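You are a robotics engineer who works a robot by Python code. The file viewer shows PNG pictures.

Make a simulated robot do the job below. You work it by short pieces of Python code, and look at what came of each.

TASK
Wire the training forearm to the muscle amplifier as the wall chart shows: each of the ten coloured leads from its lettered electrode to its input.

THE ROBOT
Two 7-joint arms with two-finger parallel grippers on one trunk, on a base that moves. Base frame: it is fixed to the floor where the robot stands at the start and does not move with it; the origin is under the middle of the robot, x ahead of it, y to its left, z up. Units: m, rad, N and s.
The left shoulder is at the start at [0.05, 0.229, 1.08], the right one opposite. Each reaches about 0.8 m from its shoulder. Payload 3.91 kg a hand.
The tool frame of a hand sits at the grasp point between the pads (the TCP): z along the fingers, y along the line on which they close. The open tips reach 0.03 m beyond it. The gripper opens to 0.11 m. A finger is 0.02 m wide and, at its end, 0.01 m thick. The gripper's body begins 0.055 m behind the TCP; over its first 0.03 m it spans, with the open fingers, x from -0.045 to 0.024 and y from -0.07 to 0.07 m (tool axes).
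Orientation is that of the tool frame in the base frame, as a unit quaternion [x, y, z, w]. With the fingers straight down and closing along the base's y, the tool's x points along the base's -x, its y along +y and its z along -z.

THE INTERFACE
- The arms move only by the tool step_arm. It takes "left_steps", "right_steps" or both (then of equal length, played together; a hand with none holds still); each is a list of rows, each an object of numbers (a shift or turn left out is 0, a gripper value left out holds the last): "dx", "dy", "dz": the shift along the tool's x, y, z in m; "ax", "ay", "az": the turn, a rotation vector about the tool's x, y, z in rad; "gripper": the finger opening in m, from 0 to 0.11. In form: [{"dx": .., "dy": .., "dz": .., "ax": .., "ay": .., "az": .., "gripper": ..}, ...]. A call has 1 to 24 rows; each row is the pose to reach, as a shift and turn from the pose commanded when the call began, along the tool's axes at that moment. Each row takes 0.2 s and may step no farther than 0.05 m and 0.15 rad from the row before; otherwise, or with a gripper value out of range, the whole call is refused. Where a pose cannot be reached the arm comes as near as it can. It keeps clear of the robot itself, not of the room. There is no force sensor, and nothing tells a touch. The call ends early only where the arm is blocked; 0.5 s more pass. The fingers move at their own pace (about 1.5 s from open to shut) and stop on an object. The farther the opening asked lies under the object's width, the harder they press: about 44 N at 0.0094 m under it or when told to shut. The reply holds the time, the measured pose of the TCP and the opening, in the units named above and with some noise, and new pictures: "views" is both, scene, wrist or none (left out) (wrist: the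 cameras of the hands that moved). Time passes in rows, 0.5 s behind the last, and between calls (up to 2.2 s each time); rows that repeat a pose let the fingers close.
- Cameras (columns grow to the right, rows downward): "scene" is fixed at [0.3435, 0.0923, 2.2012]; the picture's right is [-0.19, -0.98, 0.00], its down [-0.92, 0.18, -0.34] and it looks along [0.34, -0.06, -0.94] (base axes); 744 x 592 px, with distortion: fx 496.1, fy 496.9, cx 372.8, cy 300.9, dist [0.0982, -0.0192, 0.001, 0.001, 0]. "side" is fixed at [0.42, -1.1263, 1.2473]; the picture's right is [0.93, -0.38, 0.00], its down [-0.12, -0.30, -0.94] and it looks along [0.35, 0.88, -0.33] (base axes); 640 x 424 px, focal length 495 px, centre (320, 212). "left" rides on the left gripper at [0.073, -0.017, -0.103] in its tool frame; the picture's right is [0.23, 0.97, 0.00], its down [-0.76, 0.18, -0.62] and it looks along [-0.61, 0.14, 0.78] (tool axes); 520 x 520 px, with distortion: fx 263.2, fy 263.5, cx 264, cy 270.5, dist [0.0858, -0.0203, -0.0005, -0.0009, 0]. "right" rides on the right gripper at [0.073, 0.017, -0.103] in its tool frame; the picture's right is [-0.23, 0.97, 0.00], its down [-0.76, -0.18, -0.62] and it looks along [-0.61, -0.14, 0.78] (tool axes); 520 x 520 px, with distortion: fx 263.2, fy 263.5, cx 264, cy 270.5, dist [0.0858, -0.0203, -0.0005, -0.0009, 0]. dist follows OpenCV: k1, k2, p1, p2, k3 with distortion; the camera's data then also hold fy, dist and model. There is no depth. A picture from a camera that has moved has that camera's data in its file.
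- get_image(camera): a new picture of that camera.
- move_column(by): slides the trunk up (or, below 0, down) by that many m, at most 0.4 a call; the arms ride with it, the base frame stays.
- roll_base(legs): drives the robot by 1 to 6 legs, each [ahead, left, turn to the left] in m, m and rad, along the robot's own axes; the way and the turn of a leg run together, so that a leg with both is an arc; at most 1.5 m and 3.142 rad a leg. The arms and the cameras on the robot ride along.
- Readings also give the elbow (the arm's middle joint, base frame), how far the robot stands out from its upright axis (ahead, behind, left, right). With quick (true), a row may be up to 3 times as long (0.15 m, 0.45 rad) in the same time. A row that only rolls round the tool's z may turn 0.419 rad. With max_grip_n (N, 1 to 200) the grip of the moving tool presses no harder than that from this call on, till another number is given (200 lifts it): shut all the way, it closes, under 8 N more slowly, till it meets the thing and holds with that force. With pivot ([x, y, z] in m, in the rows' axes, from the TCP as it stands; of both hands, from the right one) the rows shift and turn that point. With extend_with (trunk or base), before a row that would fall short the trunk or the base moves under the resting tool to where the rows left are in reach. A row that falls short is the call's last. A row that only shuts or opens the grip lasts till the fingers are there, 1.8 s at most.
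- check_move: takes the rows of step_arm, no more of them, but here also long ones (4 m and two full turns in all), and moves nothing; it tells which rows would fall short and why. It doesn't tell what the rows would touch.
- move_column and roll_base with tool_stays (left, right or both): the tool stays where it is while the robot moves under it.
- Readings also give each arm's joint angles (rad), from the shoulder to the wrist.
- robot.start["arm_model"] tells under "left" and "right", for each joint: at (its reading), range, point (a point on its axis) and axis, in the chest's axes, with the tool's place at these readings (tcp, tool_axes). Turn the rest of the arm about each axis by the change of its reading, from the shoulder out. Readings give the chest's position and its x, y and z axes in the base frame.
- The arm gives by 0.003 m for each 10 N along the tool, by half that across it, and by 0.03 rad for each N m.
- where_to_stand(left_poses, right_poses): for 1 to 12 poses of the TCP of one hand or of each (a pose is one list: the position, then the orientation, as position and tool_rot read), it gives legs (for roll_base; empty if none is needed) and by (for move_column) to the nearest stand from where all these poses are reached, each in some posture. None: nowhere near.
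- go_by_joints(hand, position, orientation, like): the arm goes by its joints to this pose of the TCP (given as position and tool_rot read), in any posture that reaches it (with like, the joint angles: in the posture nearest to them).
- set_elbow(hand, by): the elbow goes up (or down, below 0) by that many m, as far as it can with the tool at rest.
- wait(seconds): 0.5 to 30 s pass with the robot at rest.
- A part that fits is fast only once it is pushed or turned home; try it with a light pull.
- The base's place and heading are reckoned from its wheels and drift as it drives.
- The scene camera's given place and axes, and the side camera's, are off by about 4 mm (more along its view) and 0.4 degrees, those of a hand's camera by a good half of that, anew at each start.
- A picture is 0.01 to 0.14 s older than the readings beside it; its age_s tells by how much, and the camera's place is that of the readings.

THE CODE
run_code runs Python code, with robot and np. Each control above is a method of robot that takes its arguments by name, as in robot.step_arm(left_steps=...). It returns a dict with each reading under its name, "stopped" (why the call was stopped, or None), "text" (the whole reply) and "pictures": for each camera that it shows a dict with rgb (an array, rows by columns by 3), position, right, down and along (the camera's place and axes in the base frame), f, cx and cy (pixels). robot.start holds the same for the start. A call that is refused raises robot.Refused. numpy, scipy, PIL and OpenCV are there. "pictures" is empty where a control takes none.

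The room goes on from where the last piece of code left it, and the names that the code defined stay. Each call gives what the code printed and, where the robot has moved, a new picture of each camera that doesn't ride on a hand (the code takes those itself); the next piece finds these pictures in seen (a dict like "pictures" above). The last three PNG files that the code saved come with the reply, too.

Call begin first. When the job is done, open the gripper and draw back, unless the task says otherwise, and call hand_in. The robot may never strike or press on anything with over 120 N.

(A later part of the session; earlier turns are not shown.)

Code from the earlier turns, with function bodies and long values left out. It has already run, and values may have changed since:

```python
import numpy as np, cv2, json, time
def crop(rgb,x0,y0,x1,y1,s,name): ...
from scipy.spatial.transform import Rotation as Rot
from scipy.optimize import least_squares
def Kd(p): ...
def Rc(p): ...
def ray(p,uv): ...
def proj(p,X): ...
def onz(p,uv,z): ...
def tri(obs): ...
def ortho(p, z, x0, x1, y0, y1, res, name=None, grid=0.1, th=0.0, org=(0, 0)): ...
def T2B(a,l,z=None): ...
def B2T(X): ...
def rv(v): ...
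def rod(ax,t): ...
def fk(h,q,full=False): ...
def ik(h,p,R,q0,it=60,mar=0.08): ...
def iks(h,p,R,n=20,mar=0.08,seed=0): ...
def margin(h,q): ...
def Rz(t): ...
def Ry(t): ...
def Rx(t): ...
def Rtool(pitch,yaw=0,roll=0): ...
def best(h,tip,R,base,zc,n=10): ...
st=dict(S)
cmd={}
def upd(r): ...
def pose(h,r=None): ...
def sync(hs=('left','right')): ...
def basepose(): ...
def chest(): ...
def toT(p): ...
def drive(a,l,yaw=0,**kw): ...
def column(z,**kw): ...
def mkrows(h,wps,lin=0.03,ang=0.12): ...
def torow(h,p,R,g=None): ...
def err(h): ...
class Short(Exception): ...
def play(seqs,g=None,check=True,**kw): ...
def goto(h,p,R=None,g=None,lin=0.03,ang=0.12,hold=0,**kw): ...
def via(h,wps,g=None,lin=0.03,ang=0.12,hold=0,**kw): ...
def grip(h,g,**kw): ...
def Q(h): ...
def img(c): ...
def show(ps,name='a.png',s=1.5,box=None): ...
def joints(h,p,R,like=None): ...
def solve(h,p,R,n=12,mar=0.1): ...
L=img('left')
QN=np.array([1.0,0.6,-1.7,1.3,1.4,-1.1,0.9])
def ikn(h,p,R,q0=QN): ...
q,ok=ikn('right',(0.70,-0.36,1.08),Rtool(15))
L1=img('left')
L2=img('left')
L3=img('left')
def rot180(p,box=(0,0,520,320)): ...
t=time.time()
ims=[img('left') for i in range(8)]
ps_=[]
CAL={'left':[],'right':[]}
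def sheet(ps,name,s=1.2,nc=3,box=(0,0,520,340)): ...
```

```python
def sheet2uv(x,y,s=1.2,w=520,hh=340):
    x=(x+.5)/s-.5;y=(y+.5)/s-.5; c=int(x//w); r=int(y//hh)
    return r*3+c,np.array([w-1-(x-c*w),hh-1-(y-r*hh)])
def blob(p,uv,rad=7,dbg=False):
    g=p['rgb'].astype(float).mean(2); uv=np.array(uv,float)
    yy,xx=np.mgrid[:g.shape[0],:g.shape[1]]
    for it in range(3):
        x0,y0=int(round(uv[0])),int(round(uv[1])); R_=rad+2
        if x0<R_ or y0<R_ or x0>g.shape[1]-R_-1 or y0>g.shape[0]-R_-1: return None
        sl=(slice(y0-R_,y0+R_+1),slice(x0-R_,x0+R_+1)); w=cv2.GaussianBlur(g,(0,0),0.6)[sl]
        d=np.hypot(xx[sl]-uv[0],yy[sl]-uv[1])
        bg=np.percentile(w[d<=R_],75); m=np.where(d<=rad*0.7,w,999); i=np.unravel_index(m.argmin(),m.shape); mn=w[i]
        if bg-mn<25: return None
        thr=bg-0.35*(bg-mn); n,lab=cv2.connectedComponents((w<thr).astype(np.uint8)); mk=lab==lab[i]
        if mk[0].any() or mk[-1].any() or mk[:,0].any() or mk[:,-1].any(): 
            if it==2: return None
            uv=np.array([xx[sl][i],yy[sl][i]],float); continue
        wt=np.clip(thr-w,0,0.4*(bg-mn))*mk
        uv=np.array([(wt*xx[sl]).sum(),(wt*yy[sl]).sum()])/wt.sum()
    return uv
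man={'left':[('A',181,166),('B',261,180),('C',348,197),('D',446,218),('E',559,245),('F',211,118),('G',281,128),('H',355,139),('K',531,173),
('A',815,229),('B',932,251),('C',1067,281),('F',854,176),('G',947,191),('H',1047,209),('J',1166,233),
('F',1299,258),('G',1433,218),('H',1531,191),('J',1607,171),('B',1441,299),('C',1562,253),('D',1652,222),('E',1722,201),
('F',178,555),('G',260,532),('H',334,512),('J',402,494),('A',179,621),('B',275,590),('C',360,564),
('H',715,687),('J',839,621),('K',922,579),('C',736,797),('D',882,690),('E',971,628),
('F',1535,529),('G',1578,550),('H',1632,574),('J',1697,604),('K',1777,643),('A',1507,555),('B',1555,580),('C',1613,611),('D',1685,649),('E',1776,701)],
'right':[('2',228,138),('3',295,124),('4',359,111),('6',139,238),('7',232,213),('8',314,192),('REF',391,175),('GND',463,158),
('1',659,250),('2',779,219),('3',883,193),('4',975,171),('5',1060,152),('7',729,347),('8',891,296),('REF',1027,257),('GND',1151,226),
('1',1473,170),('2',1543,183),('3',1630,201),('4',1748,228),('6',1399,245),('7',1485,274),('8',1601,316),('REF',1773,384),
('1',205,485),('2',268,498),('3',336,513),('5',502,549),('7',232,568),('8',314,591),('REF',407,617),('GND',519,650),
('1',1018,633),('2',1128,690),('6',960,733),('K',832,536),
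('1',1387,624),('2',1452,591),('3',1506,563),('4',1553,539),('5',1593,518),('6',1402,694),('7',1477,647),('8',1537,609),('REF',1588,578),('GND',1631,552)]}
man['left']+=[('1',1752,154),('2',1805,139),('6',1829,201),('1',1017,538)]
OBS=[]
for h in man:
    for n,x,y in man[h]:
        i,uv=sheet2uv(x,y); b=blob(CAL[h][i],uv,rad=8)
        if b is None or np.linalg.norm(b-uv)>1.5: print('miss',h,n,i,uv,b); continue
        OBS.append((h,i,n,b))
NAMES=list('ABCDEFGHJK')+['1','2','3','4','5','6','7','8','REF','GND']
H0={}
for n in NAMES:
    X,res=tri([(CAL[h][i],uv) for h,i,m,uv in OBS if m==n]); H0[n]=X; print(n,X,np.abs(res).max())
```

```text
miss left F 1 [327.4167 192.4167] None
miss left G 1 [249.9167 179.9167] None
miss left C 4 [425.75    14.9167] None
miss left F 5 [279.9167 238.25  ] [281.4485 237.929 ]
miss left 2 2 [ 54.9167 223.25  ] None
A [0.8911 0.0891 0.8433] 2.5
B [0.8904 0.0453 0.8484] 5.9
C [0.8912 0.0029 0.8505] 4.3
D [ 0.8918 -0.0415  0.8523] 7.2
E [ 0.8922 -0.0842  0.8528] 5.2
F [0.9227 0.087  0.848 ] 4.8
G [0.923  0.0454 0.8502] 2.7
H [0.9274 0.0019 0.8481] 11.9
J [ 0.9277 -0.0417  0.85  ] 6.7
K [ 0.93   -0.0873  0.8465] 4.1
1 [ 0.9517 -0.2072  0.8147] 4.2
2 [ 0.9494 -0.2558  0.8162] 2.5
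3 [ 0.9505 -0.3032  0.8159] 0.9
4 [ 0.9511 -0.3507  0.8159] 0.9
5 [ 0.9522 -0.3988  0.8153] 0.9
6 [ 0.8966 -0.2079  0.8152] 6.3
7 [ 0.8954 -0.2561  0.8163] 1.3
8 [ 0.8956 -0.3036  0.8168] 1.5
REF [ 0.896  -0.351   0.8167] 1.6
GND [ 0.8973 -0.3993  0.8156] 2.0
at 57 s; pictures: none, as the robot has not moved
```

```python
def adj(p,x):
    "x: shift (cam axes) and turn (cam axes)"
    q=dict(p); M=Rc(p); q['position']=p['position']+M@x[:3]; M2=M@rv(x[3:6]); q['right'],q['down'],q['along']=M2.T; return q
def BA(sp,sr,verbose=True):
    views=sorted({(h,i) for h,i,_,_ in OBS}); vi={v:k for k,v in enumerate(views)}
    def unpack(x): return {'left':x[:6],'right':x[6:12]},x[12:72].reshape(20,3),x[72:].reshape(-1,6)
    grp={v:([NAMES.index(n) for h,i,n,_ in OBS if (h,i)==v],np.array([uv for h,i,n,uv in OBS if (h,i)==v])) for v in views}
    def f(x):
        m,H,E=unpack(x); r=[]
        for v in views:
            p=adj(adj(CAL[v[0]][v[1]],m[v[0]]),E[vi[v]]); r.append(((proj(p,H[grp[v][0]])-grp[v][1])/0.2).ravel())
        r+=[(E[:,:3]/sp).ravel(),(E[:,3:]/sr).ravel()]
        for h in m: r+=[m[h][:3]/0.0025,m[h][3:]/0.004]
        return np.concatenate(r)
    x0=np.r_[np.zeros(12),np.array([H0[n] for n in NAMES]).ravel(),np.zeros(6*len(views))]
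    s=least_squares(f,x0,loss='soft_l1',x_scale=0.001); m,H,E=unpack(s.x); r=f(s.x)[:2*len(OBS)]*0.2
    if verbose:
        print('rms',np.sqrt((r**2).mean()),np.abs(r).max()); print(m); print(E*1000)
        for n,X in zip(NAMES,H): print(n,X)
    return m,H,E
m,H,E=BA(0.0007,0.003)
```

```text
rms 0.049500859262963694 0.20099015072293014
{'left': array([-0.0005, -0.001 , -0.0049, -0.0005, -0.0017,  0.0028]), 'right': array([-0.0006,  0.0008, -0.0001, -0.0004,  0.0004,  0.0002])}
[[-0.7868 -0.63   -0.2422  1.6538  0.078   0.3633]
 [ 0.8283  0.3796 -0.4359  1.5665  1.3852  2.2965]
 [ 0.1825 -0.8386 -0.5512  0.4616  0.8598 -1.1501]
 [-0.0554 -0.043   0.3358 -3.1138 -3.6982  0.4185]
 [ 0.1906  0.6383  0.4126 -0.829  -0.7522  1.3786]
 [-0.4125  0.1738  0.2079 -0.6056  0.0027 -1.7368]
 [ 0.0373 -0.4981  0.9201  0.0852  0.5694 -1.5824]
 [-0.2283  0.4696  0.2019  2.0273 -1.2205 -0.5658]
 [-0.3262 -0.0924 -0.3126 -1.5581  0.5668  0.1741]
 [ 0.1749 -0.0306 -0.2785  0.0154 -0.3441  0.2335]
 [-0.0468  0.9169  0.1816 -2.1796  0.4295  0.112 ]
 [ 0.337  -0.4155 -0.4714  1.2576  0.1614  1.8219]]
A [0.8915 0.0907 0.8386]
B [0.8915 0.0454 0.8419]
C [0.8916 0.0004 0.8451]
D [ 0.892  -0.0446  0.8471]
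E [ 0.8921 -0.0894  0.8479]
F [0.9277 0.0909 0.8385]
G [0.9276 0.0456 0.8419]
H [0.9275 0.0006 0.8451]
J [ 0.9278 -0.0443  0.8472]
K [ 0.9282 -0.0894  0.8477]
1 [ 0.9509 -0.2079  0.8155]
2 [ 0.9512 -0.2558  0.8156]
3 [ 0.9514 -0.3037  0.816 ]
4 [ 0.9515 -0.3514  0.8162]
5 [ 0.9518 -0.399   0.8165]
6 [ 0.896  -0.2083  0.8156]
7 [ 0.8963 -0.2563  0.8159]
8 [ 0.8966 -0.3041  0.8162]
REF [ 0.8969 -0.3518  0.8163]
GND [ 0.8972 -0.3994  0.8166]
at 57 s; pictures: none, as the robot has not moved
```

```python
FI={'left':[],'right':[]}
for g in (0.11,0.07,0.04,0.011):
    play({'left':[cmd['left']],'right':[cmd['right']]},{'left':g,'right':g},check=False)
    for h in FI:
        p=img(h); p['w']=st[h+'_width']; FI[h].append(p); print(h,p['w'])
show([np.vstack([p['rgb'][160:310,130:420] for p in FI[h]]) for h in FI],'a.png',2.5)
```

```text
left 0.11
right 0.11
left 0.0698
right 0.0699
left 0.0401
right 0.0398
left 0.0111
right 0.011
at 60 s; pictures: scene, side, a.png
```

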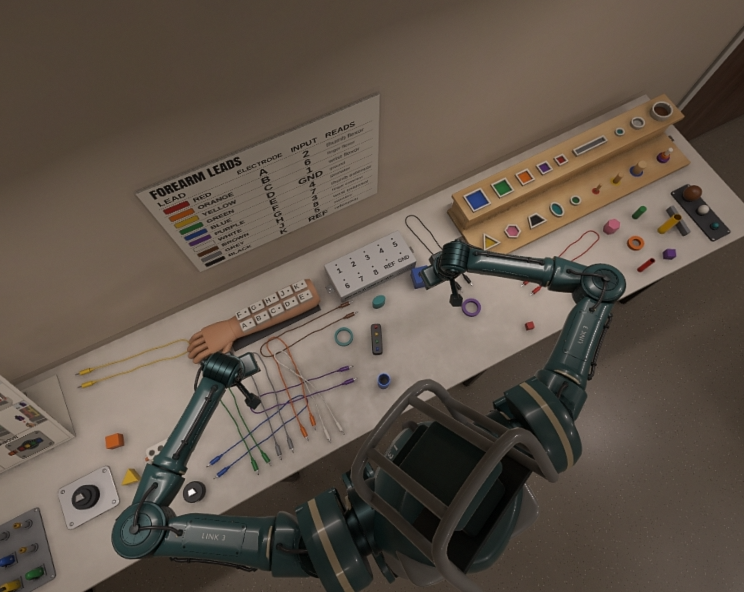

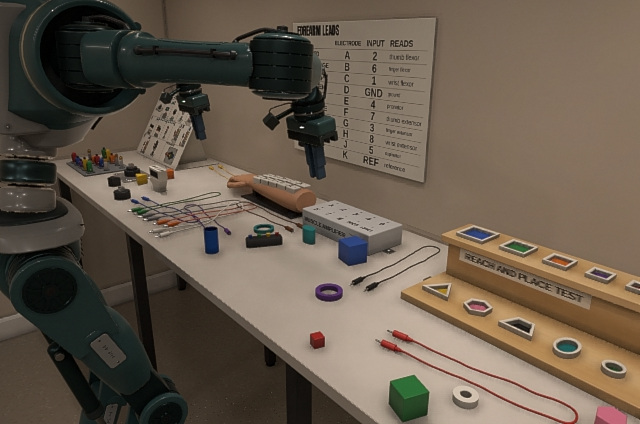

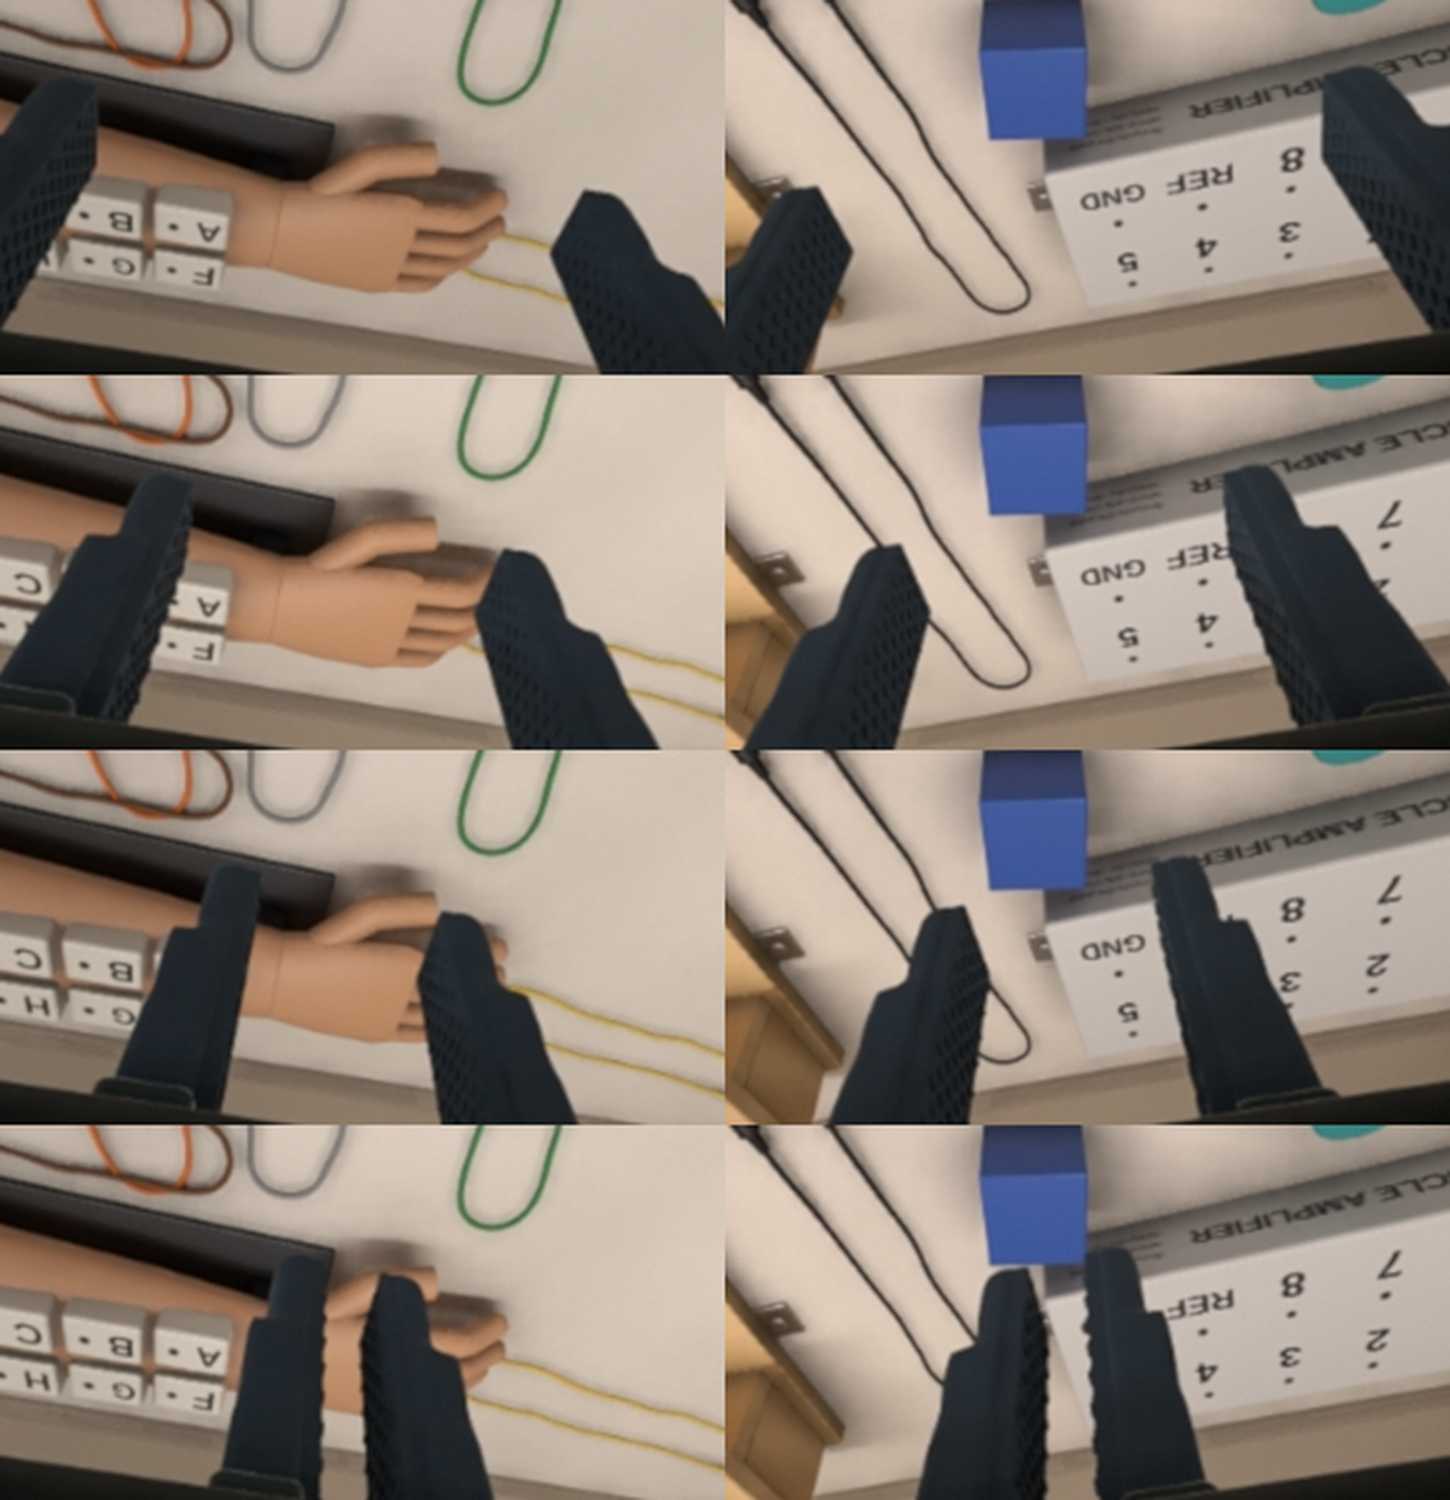

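```python
# nominal camera in tool frame, from pictures
CT={}
for h in CAL:
    ts=[];Rs=[]
    for p in CAL[h]+FI[h]:
        pp,RR=p['meas']; ts.append(RR.T@(p['position']-pp)); Rs.append(RR.T@Rc(p))
    M=Rot.from_matrix(Rs).mean().as_matrix(); CT[h]=(np.mean(ts,0),M); print(h,np.mean(ts,0),np.std(ts,0),'\n',M)
def toolcam(h,x=np.zeros(6)):
    p={k:v for k,v in CAL[h][0].items() if k in('f','fy','cx','cy','dist')}
    p['position']=CT[h][0]; p['right'],p['down'],p['along']=CT[h][1].T; return adj(p,x)
cor=np.array([[-.01,.055,.03],[.01,.055,.03],[-.01,-.055,.03],[.01,-.055,.03]])
FC={'left':np.array([[519-((x+.5)/3-.5),319-((y+.5)/3-.5)] for x,y in[(508.5,175),(469,250.5),(1056,283),(1055,376.5)]]),
    'right':np.array([[130+(x-725+.5)/2.5-.5,160+(y+.5)/2.5-.5] for x,y in[(1323.5,160),(1324,71),(852,250),(819,186)]])}
for h in CT:
    print(h); print(np.c_[FC[h],proj(toolcam(h),cor),proj(toolcam(h,m[h]),cor)])
```

```text
left [ 0.0716 -0.0179 -0.1033] [0.0006 0.0006 0.0006] 
 [[ 0.2271 -0.7622 -0.6062]
 [ 0.9739  0.1785  0.1404]
 [ 0.0012 -0.6222  0.7829]]
right [ 0.073   0.0173 -0.1015] [0.0008 0.0006 0.0005] 
 [[-0.2275 -0.7615 -0.6069]
 [ 0.9738 -0.1775 -0.1424]
 [ 0.0007 -0.6234  0.7819]]
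left
[[349.8333 261.     349.1504 258.076  347.9151 259.6997]
 [363.     235.8333 364.3388 230.2293 362.4157 232.8421]
 [167.3333 225.     166.0637 221.3594 170.5521 224.9402]
 [167.6667 193.8333 165.7573 186.7124 170.5561 191.8855]]
right
[[369.1    223.7    364.4794 224.4914 365.4721 222.9134]
 [369.3    188.1    364.988  190.0189 366.0937 188.3056]
 [180.5    259.7    180.4934 260.8326 181.4793 259.4298]
 [167.3    234.1    165.3444 233.1297 166.417  231.6321]]
at 60 s; pictures: none, as the robot has not moved
```

```python
def fkT(h):
    c,Rch=chest(); p,R=fk(h,Q(h)); return c+Rch@p,Rch@R
h='left'
p0,R0_=cmd[h]
for k,dz in enumerate([0,0.002,0.004,0.006,0.004,0.002,0,0.03,0]):
    r=goto(h,p0+[0,0,dz],R0_,views='wrist'); pc=toT(r['pictures'][h]); p2=img(h)
    pm,Rm=pose(h); pf,Rf=fkT(h)
    print(dz,'meas',(pm-p0)*1000,'fk',(pf-p0)*1000,'cam',(pc['position']-Rc(pc)@CT[h][1].T@CT[h][0]-p0)*1000,'cam2',(p2['position']-Rc(p2)@CT[h][1].T@CT[h][0]-p0)*1000,st['chest position'],blob(p2,(201,252)))
```

```text
0 meas [-0.5817  0.4358 -0.3   ] fk [-1.0796  0.3893 -0.3832] cam [-0.9436  0.0041  0.1055] cam2 [-0.9436  0.0041  0.1055] [0.284, -0.0522, 1.2206] [198.8872 250.2724]
0.002 meas [-0.3904  0.3773  1.3   ] fk [-1.2109  0.22    0.1973] cam [-0.8114  0.36    1.6638] cam2 [-0.8114  0.36    1.6638] [0.284, -0.0522, 1.2206] [198.8571 250.2907]
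0.004 meas [-0.7571 -0.138   3.6   ] fk [-1.137   0.4304  3.0166] cam [-0.1964 -0.7161  2.8321] cam2 [-0.1964 -0.7161  2.8321] [0.284, -0.0522, 1.2206] [199.1395 249.1135]
0.006 meas [0.1675 0.8341 5.9   ] fk [-1.077   0.3448  5.0558] cam [-0.2008 -0.4209  5.073 ] cam2 [-0.2008 -0.4209  5.073 ] [0.284, -0.0522, 1.2206] None
0.004 meas [0.2632 0.8049 4.4   ] fk [-0.4794  2.2476  3.6559] cam [0.0223 1.2029 5.1886] cam2 [0.0223 1.2029 5.1886] [0.284, -0.0522, 1.2206] None
0.002 meas [0.2498 0.077  2.1   ] fk [-1.4613  1.3213  1.4843] cam [-0.8099  1.3839  2.3663] cam2 [-0.8099  1.3839  2.3663] [0.284, -0.0522, 1.2206] [198.8766 249.5623]
0 meas [-0.1218  2.282   1.2   ] fk [-0.7435  2.1295 -0.3335] cam [0.0604 1.1487 0.8226] cam2 [0.0604 1.1487 0.8226] [0.284, -0.0522, 1.2206] [198.4857 249.8743]
0.03 meas [-2.9487  0.2183 29.9   ] fk [-1.8747 -0.9226 29.6787] cam [-1.3629 -0.4532 29.3059] cam2 [-1.3629 -0.4532 29.3059] [0.284, -0.0522, 1.2206] [202.3192 253.6088]
0 meas [0.4331 0.3347 0.3   ] fk [-1.2609 -0.3727 -0.6959] cam [-0.9047 -0.0143 -0.2489] cam2 [-0.9047 -0.0143 -0.2489] [0.284, -0.0522, 1.2206] [198.9543 250.9281]
at 66 s; pictures: scene, side
```

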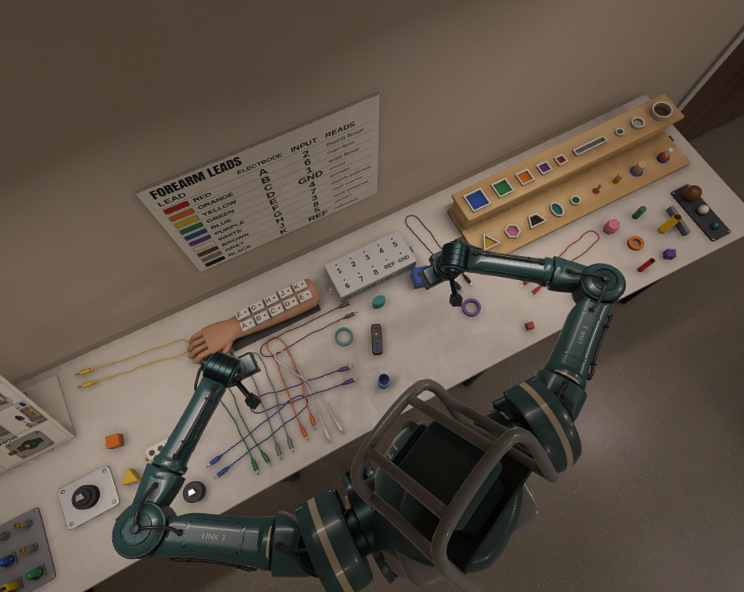

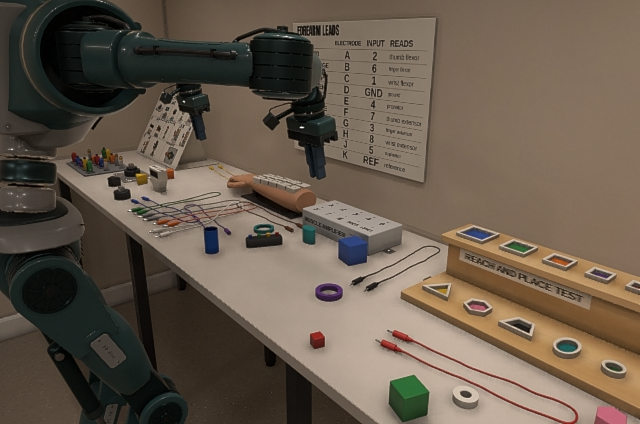

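```python
def campose(h,tool,x=None):
    p=toolcam(h,MT[h] if x is None else x); pt,Rt=tool
    q=dict(p); q['position']=pt+Rt@p['position']
    for k in('right','down','along'): q[k]=Rt@p[k]
    return q
def toolest(p):
    "average of the TCP reading and the tool pose implied by the picture's camera data"
    h=p['hand']; Rk=Rc(p)@CT[h][1].T; pk=p['position']-Rk@CT[h][0]; pm,Rm=p['meas']
    return (pk+pm)/2, Rot.from_matrix([Rk,Rm]).mean().as_matrix()
def grid(g):
    # g: forearm a,l,yaw, 5 heights ; amp a,l,yaw,z
    H=[]
    for r in range(2):
        for c in range(5): H.append(np.r_[g[:2],g[3+c]]+Rz(g[2])@np.array([0.036*r,-0.045*c,0]))
    for r in (1,0):
        for c in range(5): H.append(np.r_[g[8:10],g[11]]+Rz(g[10])@np.array([0.055*r,-0.048*c,0]))
    return np.array(H)
views=sorted({(h,i) for h,i,_,_ in OBS})
grp={v:([NAMES.index(n) for h,i,n,_ in OBS if (h,i)==v],np.array([uv for h,i,n,uv in OBS if (h,i)==v])) for v in views}
def f(x):
    mm={'left':x[:6],'right':x[6:12]}; Hh=grid(x[12:24]); fg=x[24:27]; E=x[27:].reshape(-1,6); r=[]
    for k,v in enumerate(views):
        pt,Rt=toolest(CAL[v[0]][v[1]]); p=campose(v[0],(pt+E[k,:3],rv(E[k,3:])@Rt),mm[v[0]])
        r.append(((proj(p,Hh[grp[v][0]])-grp[v][1])/0.15).ravel())
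    c2=cor+np.sign(cor)*fg
    for h in mm: r.append(((proj(toolcam(h,mm[h]),c2)-FC[h])/0.4).ravel())
    r+=[(E[:,:3]/0.0005).ravel(),(E[:,3:]/0.002).ravel(),fg/np.array([0.001,0.0003,0.001])]
    for h in mm: r+=[mm[h][:3]/0.003,mm[h][3:]/0.005]
    return np.concatenate(r)
x0=np.r_[np.zeros(12),0.8915,0.0905,0,0.8386,0.8419,0.845,0.847,0.848,0.896,-0.208,0,0.816,np.zeros(3+6*len(views))]
s=least_squares(f,x0,x_scale=0.001); x=s.x; r=f(x)
print('rms',np.sqrt((r[:2*len(OBS)]**2).mean())*0.15, r[2*len(OBS):2*len(OBS)+16]*0.4)
MT={'left':x[:6],'right':x[6:12]}; GR=x[12:24]; print(MT,GR,x[24:27]); print(x[27:].reshape(-1,6)*1000)
HOLE=dict(zip(NAMES,grid(GR)))
def cam(p):
    q=campose(p['hand'],toolest(p)); q['rgb']=p['rgb']; q['hand']=p['hand']; q['tool']=toolest(p); return q
for h in MT: print(toolcam(h,MT[h])['position'])
# table height from plugs: blue plug pin tips, orange
c0,c1,c2=cam(L),cam(L1),cam(L2)
u3=lambda x,y:(519-((x+.5)/3-.5),319-((y+.5)/3-.5)); u18=lambda x,y:((x+.5)/1.8-.5,(y+.5)/1.8-.5)
print(tri([(c0,u18(857,261)),(c2,u3(165,703))]),tri([(c0,u18(888,188)),(c2,u3(148,908))]),tri([(c0,u18(370,131)),(c1,u3(986,703)),(c2,u3(1527,728))]),tri([(c0,u18(665,144)),(c1,u3(143,889)),(c2,u3(636,886))]))
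```

```text
rms 0.06176148214738132 [-0.4278 -0.0162  0.4436 -0.5018  0.4507  0.4076 -0.1592 -0.1245 -0.3814 -1.0944  0.2966  1.3796  0.5511  0.3139 -0.7081 -0.5527]
{'left': array([ 0.0003, -0.0014, -0.0043, -0.0023, -0.0039,  0.0018]), 'right': array([-0.0015,  0.001 , -0.0002, -0.0021,  0.0008,  0.0015])} [ 0.8917  0.0905  0.0052  0.8388  0.8419  0.8449  0.847   0.8477  0.8963 -0.2089  0.0077  0.8157] [-0.0005  0.0005 -0.0018]
[[ 0.1344 -1.1301 -0.4227  0.7255  1.0778  0.3271]
 [-0.3194  0.5157 -0.0076  2.2192  2.2121 -0.4381]
 [-0.6286  0.2679 -0.3877  0.6742  0.0237  0.5789]
 [ 0.5465 -0.5611 -0.3879 -3.5985 -2.3427 -1.2556]
 [ 0.2946  0.0622  0.7731 -0.6132 -0.7775 -0.7503]
 [ 0.2176 -0.0508  0.6836 -0.9652 -0.0016  0.4965]
 [ 0.5099  0.514  -0.764  -1.2437 -0.5699  1.7477]
 [-0.0689 -0.2154 -0.8028  0.4446  2.218  -0.444 ]
 [-0.4271 -0.1047 -0.0842  1.4284 -1.794   0.8942]
 [ 0.1434 -0.2545  0.2634 -0.4521 -0.2579 -0.7616]
 [-0.0328  0.3494  0.9458 -0.3217 -0.4995  1.487 ]
 [-0.3696  0.6076  0.191   1.3981 -0.4975 -0.8672]]
[ 0.0754 -0.0185 -0.1058]
[ 0.0728  0.0157 -0.1023]
(array([0.5938, 0.362 , 0.7511]), [array([0.4, 0. ]), array([-0.7,  0.2])]) (array([0.5563, 0.3513, 0.7564]), [array([0.4, 0. ]), array([-0.7,  0.3])]) (array([0.5953, 0.0479, 0.7662]), [array([-0. ,  0.4]), array([-0.1,  0.6]), array([-0.3, -1.3])]) (array([0.5672, 0.2229, 0.7758]), [array([16.1,  5.7]), array([-10.3,   1.3]), array([-18.9,  -0.9])])
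at 66 s; pictures: none, as the robot has not moved
```

```python
goto('left',(0.72,0.05,1.0),Rtool(0,0),g=0.025)
goto('right',(0.70,-0.16,1.07),Rtool(70,90),g=0.11,hold=1)
G1=cam(img('right')); TL1=pose('left'); print(Q('right'))
goto('left',(0.72,0.05,1.0),Rtool(0,-90),hold=1)
G2=cam(img('right')); TL2=pose('left'); print(Q('left'))
def orthoplane(p,org,ex,ey,xr,yr,res,grid=0.02):
    W=int((xr[1]-xr[0])/res);Hh=int((yr[1]-yr[0])/res)
    xx,yy=np.meshgrid(xr[0]+(np.arange(W)+.5)*res,yr[0]+(np.arange(Hh)+.5)*res)
    X=np.array(org)+xx.reshape(-1,1)*ex+yy.reshape(-1,1)*ey
    uv=proj(p,X).astype(np.float32); uv[((X-p['position'])@p['along'])/np.linalg.norm(X-p['position'],axis=1)<0.5]=-10
    im=cv2.remap(p['rgb'],uv[:,0].reshape(Hh,W),uv[:,1].reshape(Hh,W),cv2.INTER_CUBIC)
    if grid:
        o=im.copy()
        for x in np.arange(np.ceil(xr[0]/grid),xr[1]/grid)*grid:
            c=int((x-xr[0])/res); cv2.line(o,(c,0),(c,Hh),(0,255,255),1); cv2.putText(im,'%d'%round(x*1000),(c+2,12),0,0.4,(255,255,0),1)
        for y in np.arange(np.ceil(yr[0]/grid),yr[1]/grid)*grid:
            c=int((y-yr[0])/res); cv2.line(o,(0,c),(W,c),(0,255,255),1); cv2.putText(im,'%d'%round(y*1000),(2,c-2),0,0.4,(255,255,0),1)
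        im=cv2.addWeighted(im,.75,o,.25,0)
    return im
def bright(p,gm=0.6):
    q=dict(p); q['rgb']=(255*(p['rgb']/255.)**gm).astype(np.uint8); return q
a=orthoplane(bright(G1),TL1[0],TL1[1][:,0],TL1[1][:,2],(-0.12,0.14),(-0.26,0.06),0.0003)
b=orthoplane(bright(G2),TL2[0],TL2[1][:,1],TL2[1][:,2],(-0.12,0.12),(-0.26,0.06),0.0003)
show([a,b],'a.png',1); print(G1['position'],G2['position'])
goto('left',(0.72,0.12,1.0),Rtool(0,0))
goto('right',(0.72,-0.36,1.05),Rtool(10,0))
```

```text
[ 1.037  0.792 -1.192  1.819  2.169 -0.747 -1.051]
[ 1.499  0.752 -1.634  1.763  1.499 -1.471 -0.559]
[ 0.685  -0.2813  1.0365] [ 0.6849 -0.2815  1.0364]
at 81 s; pictures: scene, side, a.png
```

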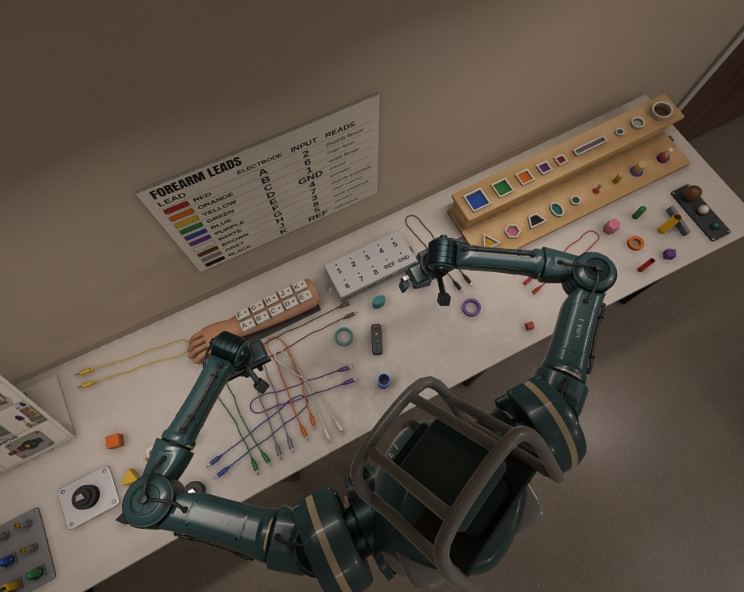

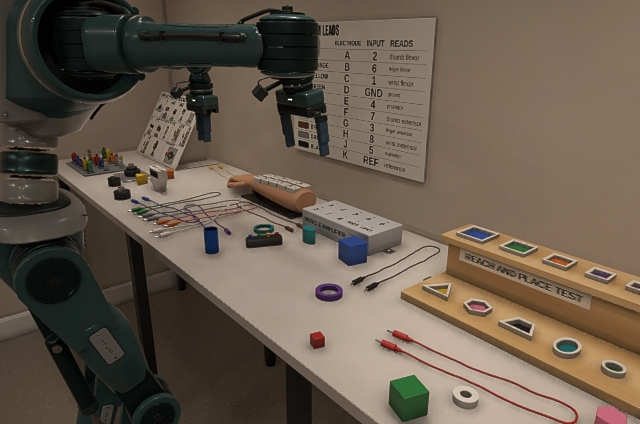

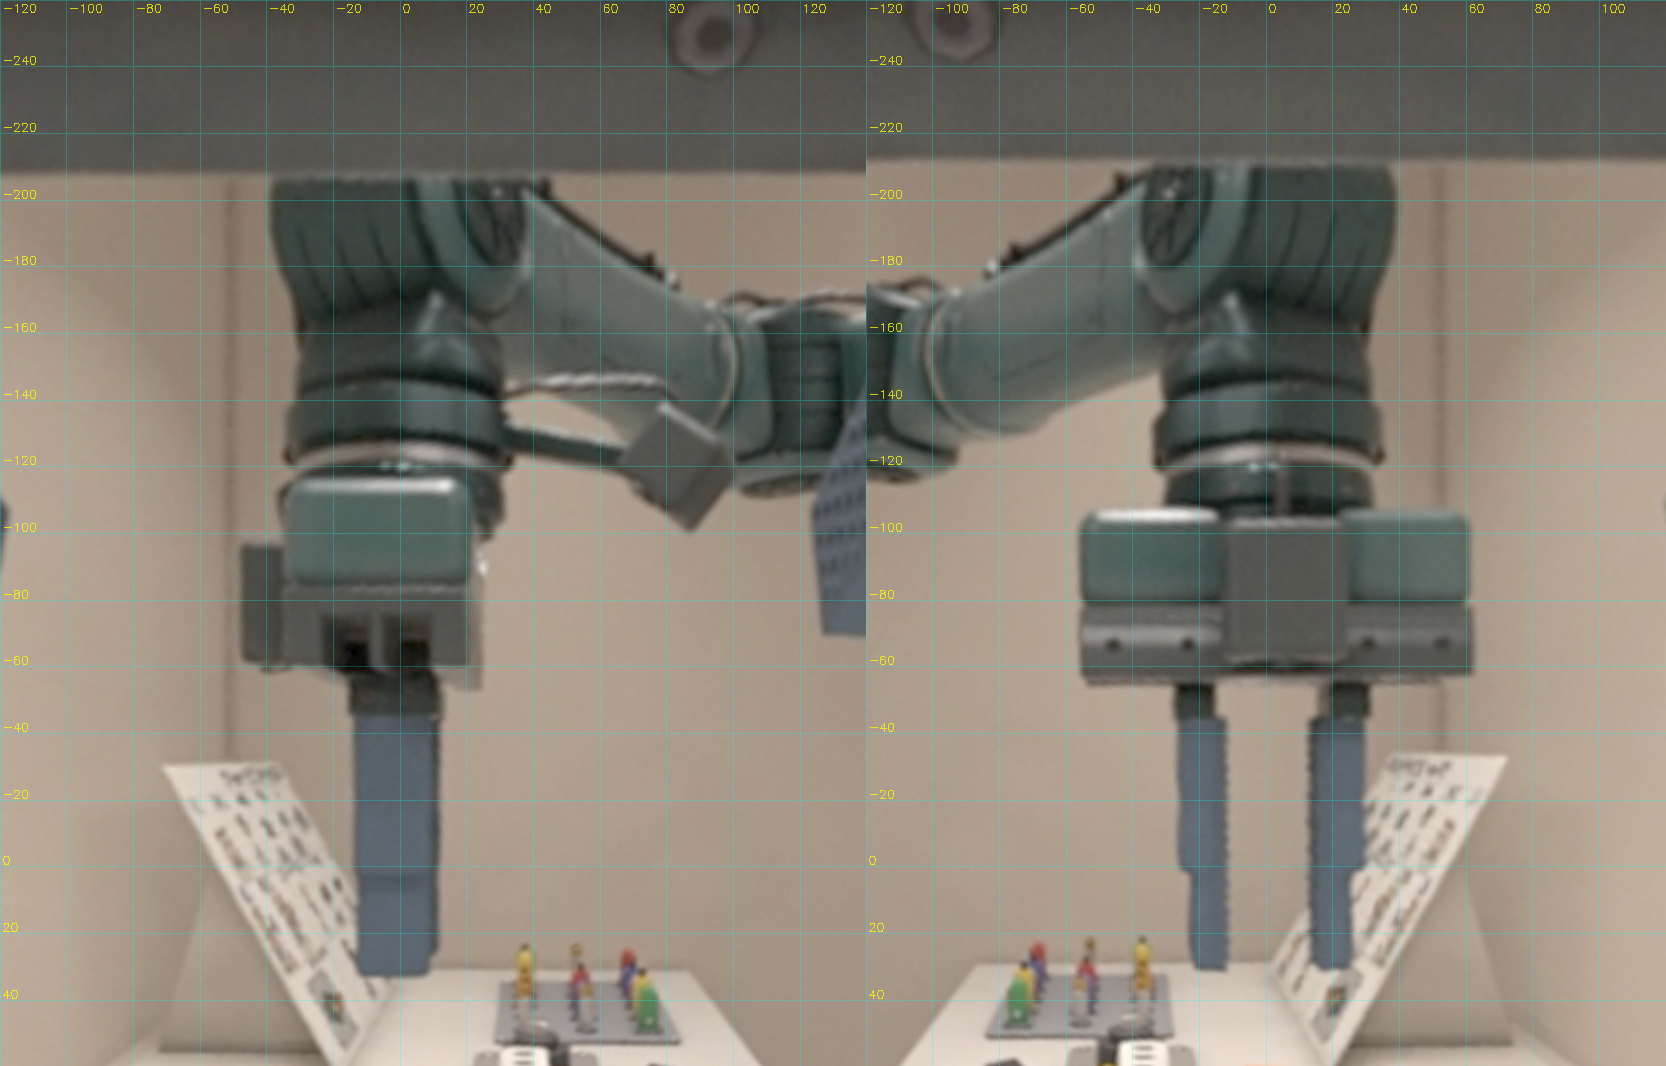

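```python
print(st['chest position'],basepose())
goto('left',(0.55,0.27,1.0),Rtool(-10,0),g=0.11)
goto('left',(0.36,0.27,0.92),Rtool(-10,-90),hold=1)
B1=cam(img('left')); print(Q('left'))
goto('left',(0.42,0.22,1.0),Rtool(0,-110),hold=1)
B2=cam(img('left')); print(Q('left'))
show([rot180(bright(B1)),rot180(bright(B2))],'a.png',1.8)
_=ortho(bright(B1),0.15,-0.2,0.8,-0.7,0.5,0.0012,'b.png')
goto('left',(0.65,0.2,1.0),Rtool(0,0))
```

```text
[0.2854, -0.0529, 1.2412] [ 0.2566 -0.1348 -0.0007]
left hand would fall short: row 10, 11, 12, 13, 14, 15 (row 10: joint 4 at its end (1 is at the shoulder); short by 0.013 m and 0.105 rad; the last pose is in reach with the trunk moved by -0.35 m; with extend_with the robot looks for a place from which the rows are in reach)
Traceback (most recent call last):
  File "code20", line 4, in <module>
    goto('left',(0.36,0.27,0.92),Rtool(-10,-90),hold=1)
    ~~~~^^^^^^^^^^^^^^^^^^^^^^^^^^^^^^^^^^^^^^^^^^^^^^^
  File "code8", line 39, in goto
    return play({h:s},{h:g},**kw)
  File "code8", line 30, in play
    if 'every row is in reach' not in c['text']: print(c['text']); raise Short(c['text'])
                                                                   ^^^^^^^^^^^^^^^^^^^^^^
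Short: left hand would fall short: row 10, 11, 12, 13, 14, 15 (row 10: joint 4 at its end (1 is at the shoulder); short by 0.013 m and 0.105 rad; the last pose is in reach with the trunk moved by -0.35 m; with extend_with the robot looks for a place from which the rows are in reach)
at 83 s; pictures: scene, side
```

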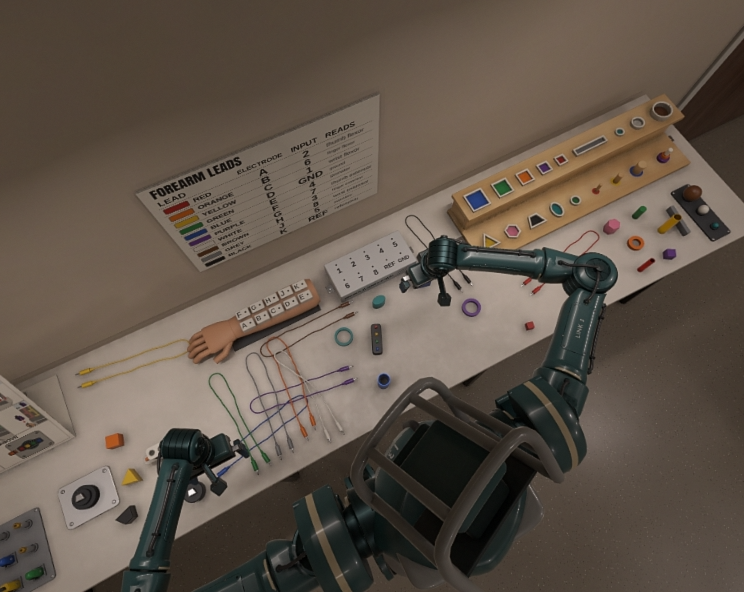

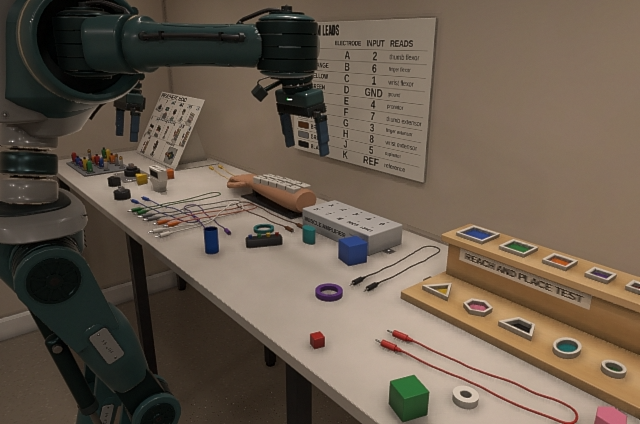

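```python
goto('left',(0.42,0.36,0.92),Rtool(-5,-90),hold=1)
B1=cam(img('left')); print(Q('left'))
show([rot180(bright(B1))],'a.png',2.5)
_=ortho(bright(B1),0.15,-0.2,0.8,-0.7,0.5,0.0012,'b.png')
goto('left',(0.65,0.2,1.0),Rtool(0,0))
```

```text
[ 1.22   2.086 -1.908  2.236  1.175 -0.984 -1.304]
at 90 s; pictures: scene, side, a.png, b.png
```

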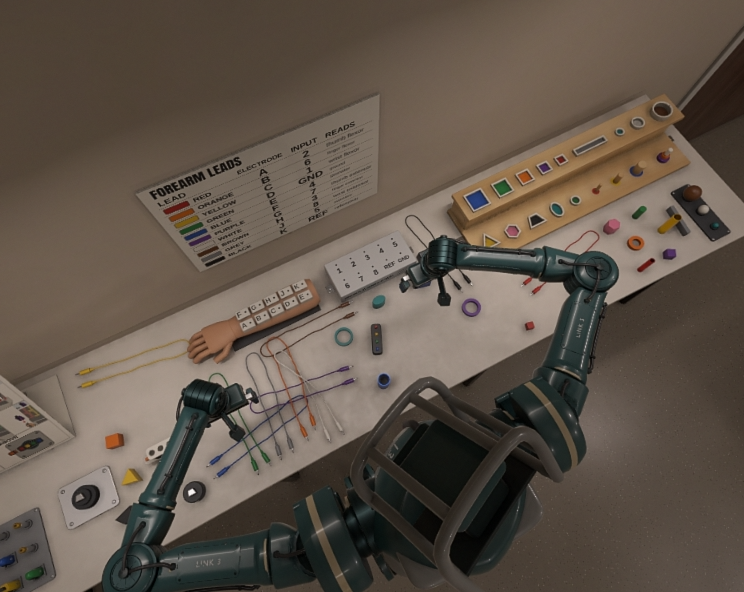

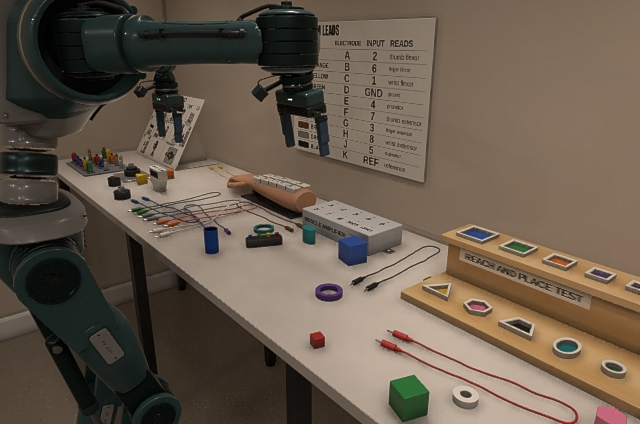

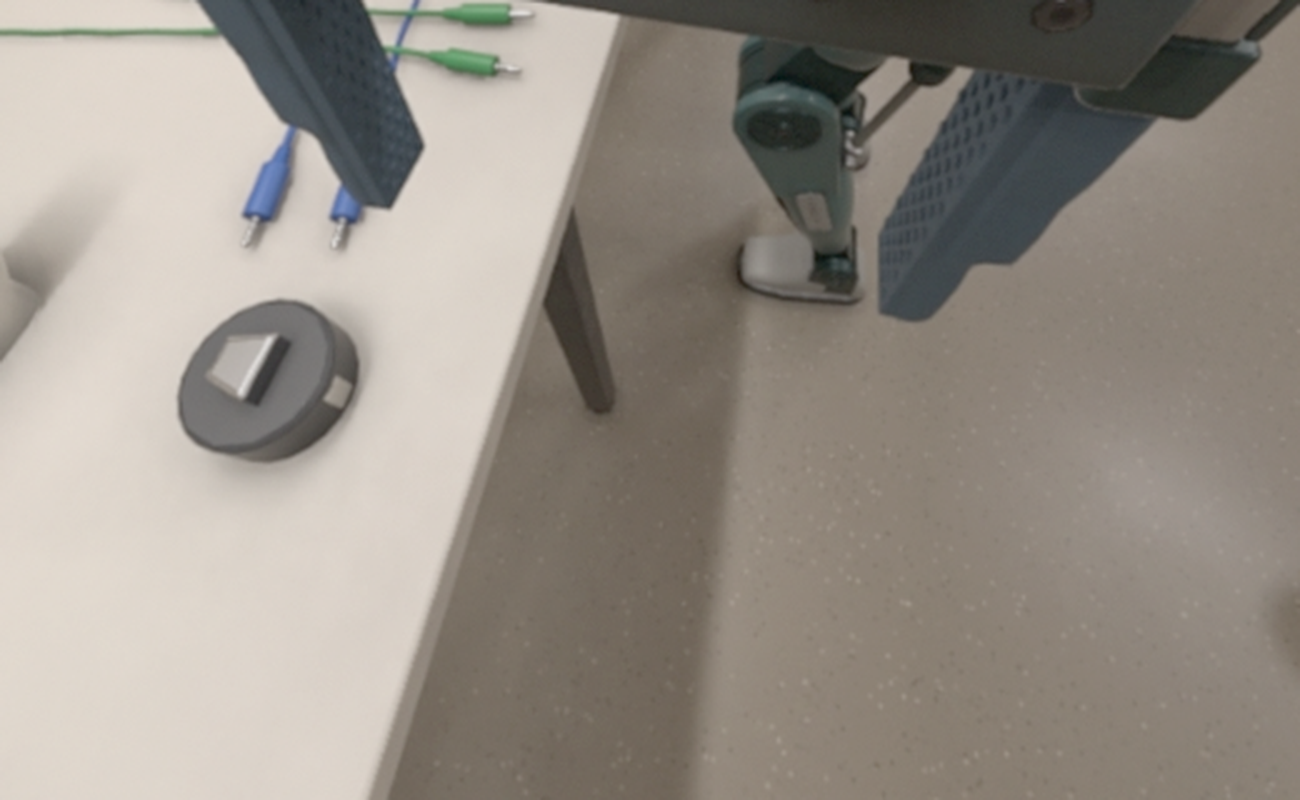

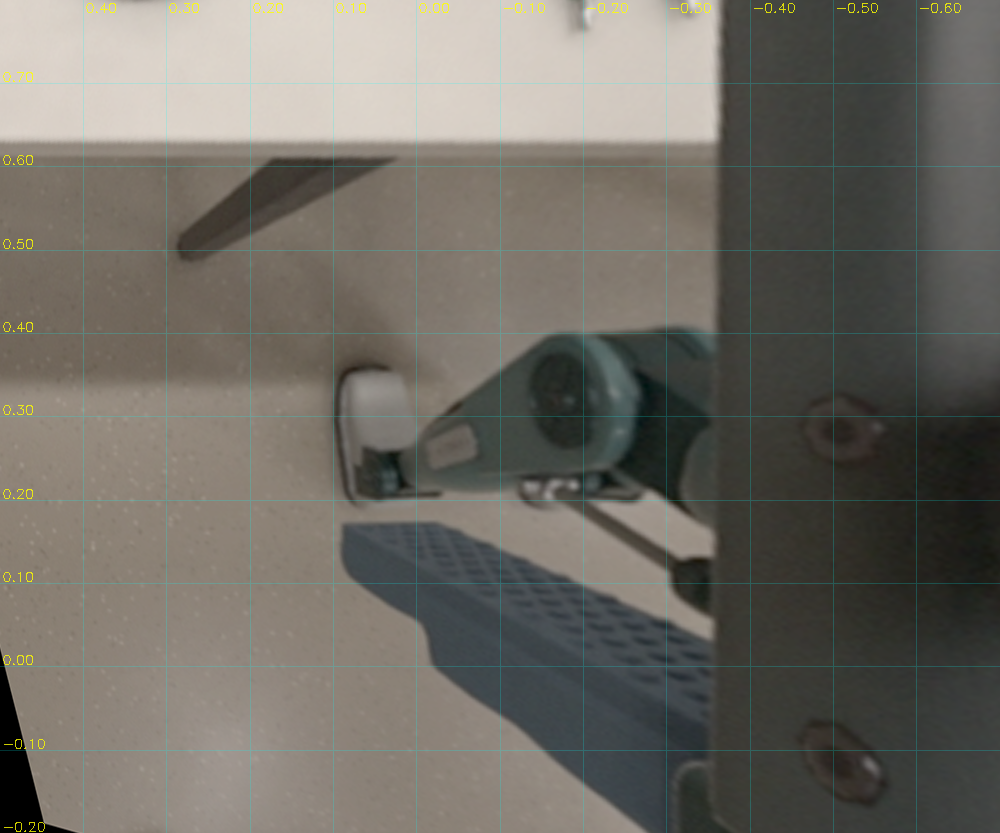

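```python
V=[]
for p,R in [((0.60,0.15,0.82),Rtool(-15,0)),((0.56,0.19,0.81),Rtool(-45,0)),((0.55,0.12,0.82),Rtool(5,-30))]:
    goto('left',p,R,hold=1); V.append(cam(img('left'))); print(Q('left'),st['chest position'])
goto('left',(0.62,0.15,0.92),Rtool(-10,0))
def top(p,z,a0,a1,l0,l1,res=0.0002,grid=0.01):
    "top view, wall up; labels in mm (columns are -l, rows -a)"
    return orthoplane(p,(0,0,z),np.array([0,-1.,0]),np.array([-1.,0,0]),(-l1,-l0),(-a1,-a0),res,grid)
show([np.vstack([top(p,0.7625,0.50,0.59,-0.03,0.27) for p in V])],'a.png',1)
```

```text
[ 1.136  0.981 -1.799  1.761  1.395 -1.225  0.827] [0.2851, -0.0527, 1.2408]
[ 1.103  0.85  -1.857  1.375  1.787 -1.571  0.499] [0.285, -0.0525, 1.2377]
[ 1.084  1.133 -1.911  2.152  0.833 -1.011  0.744] [0.2848, -0.0525, 1.2374]
at 97 s; pictures: scene, side, a.png
```

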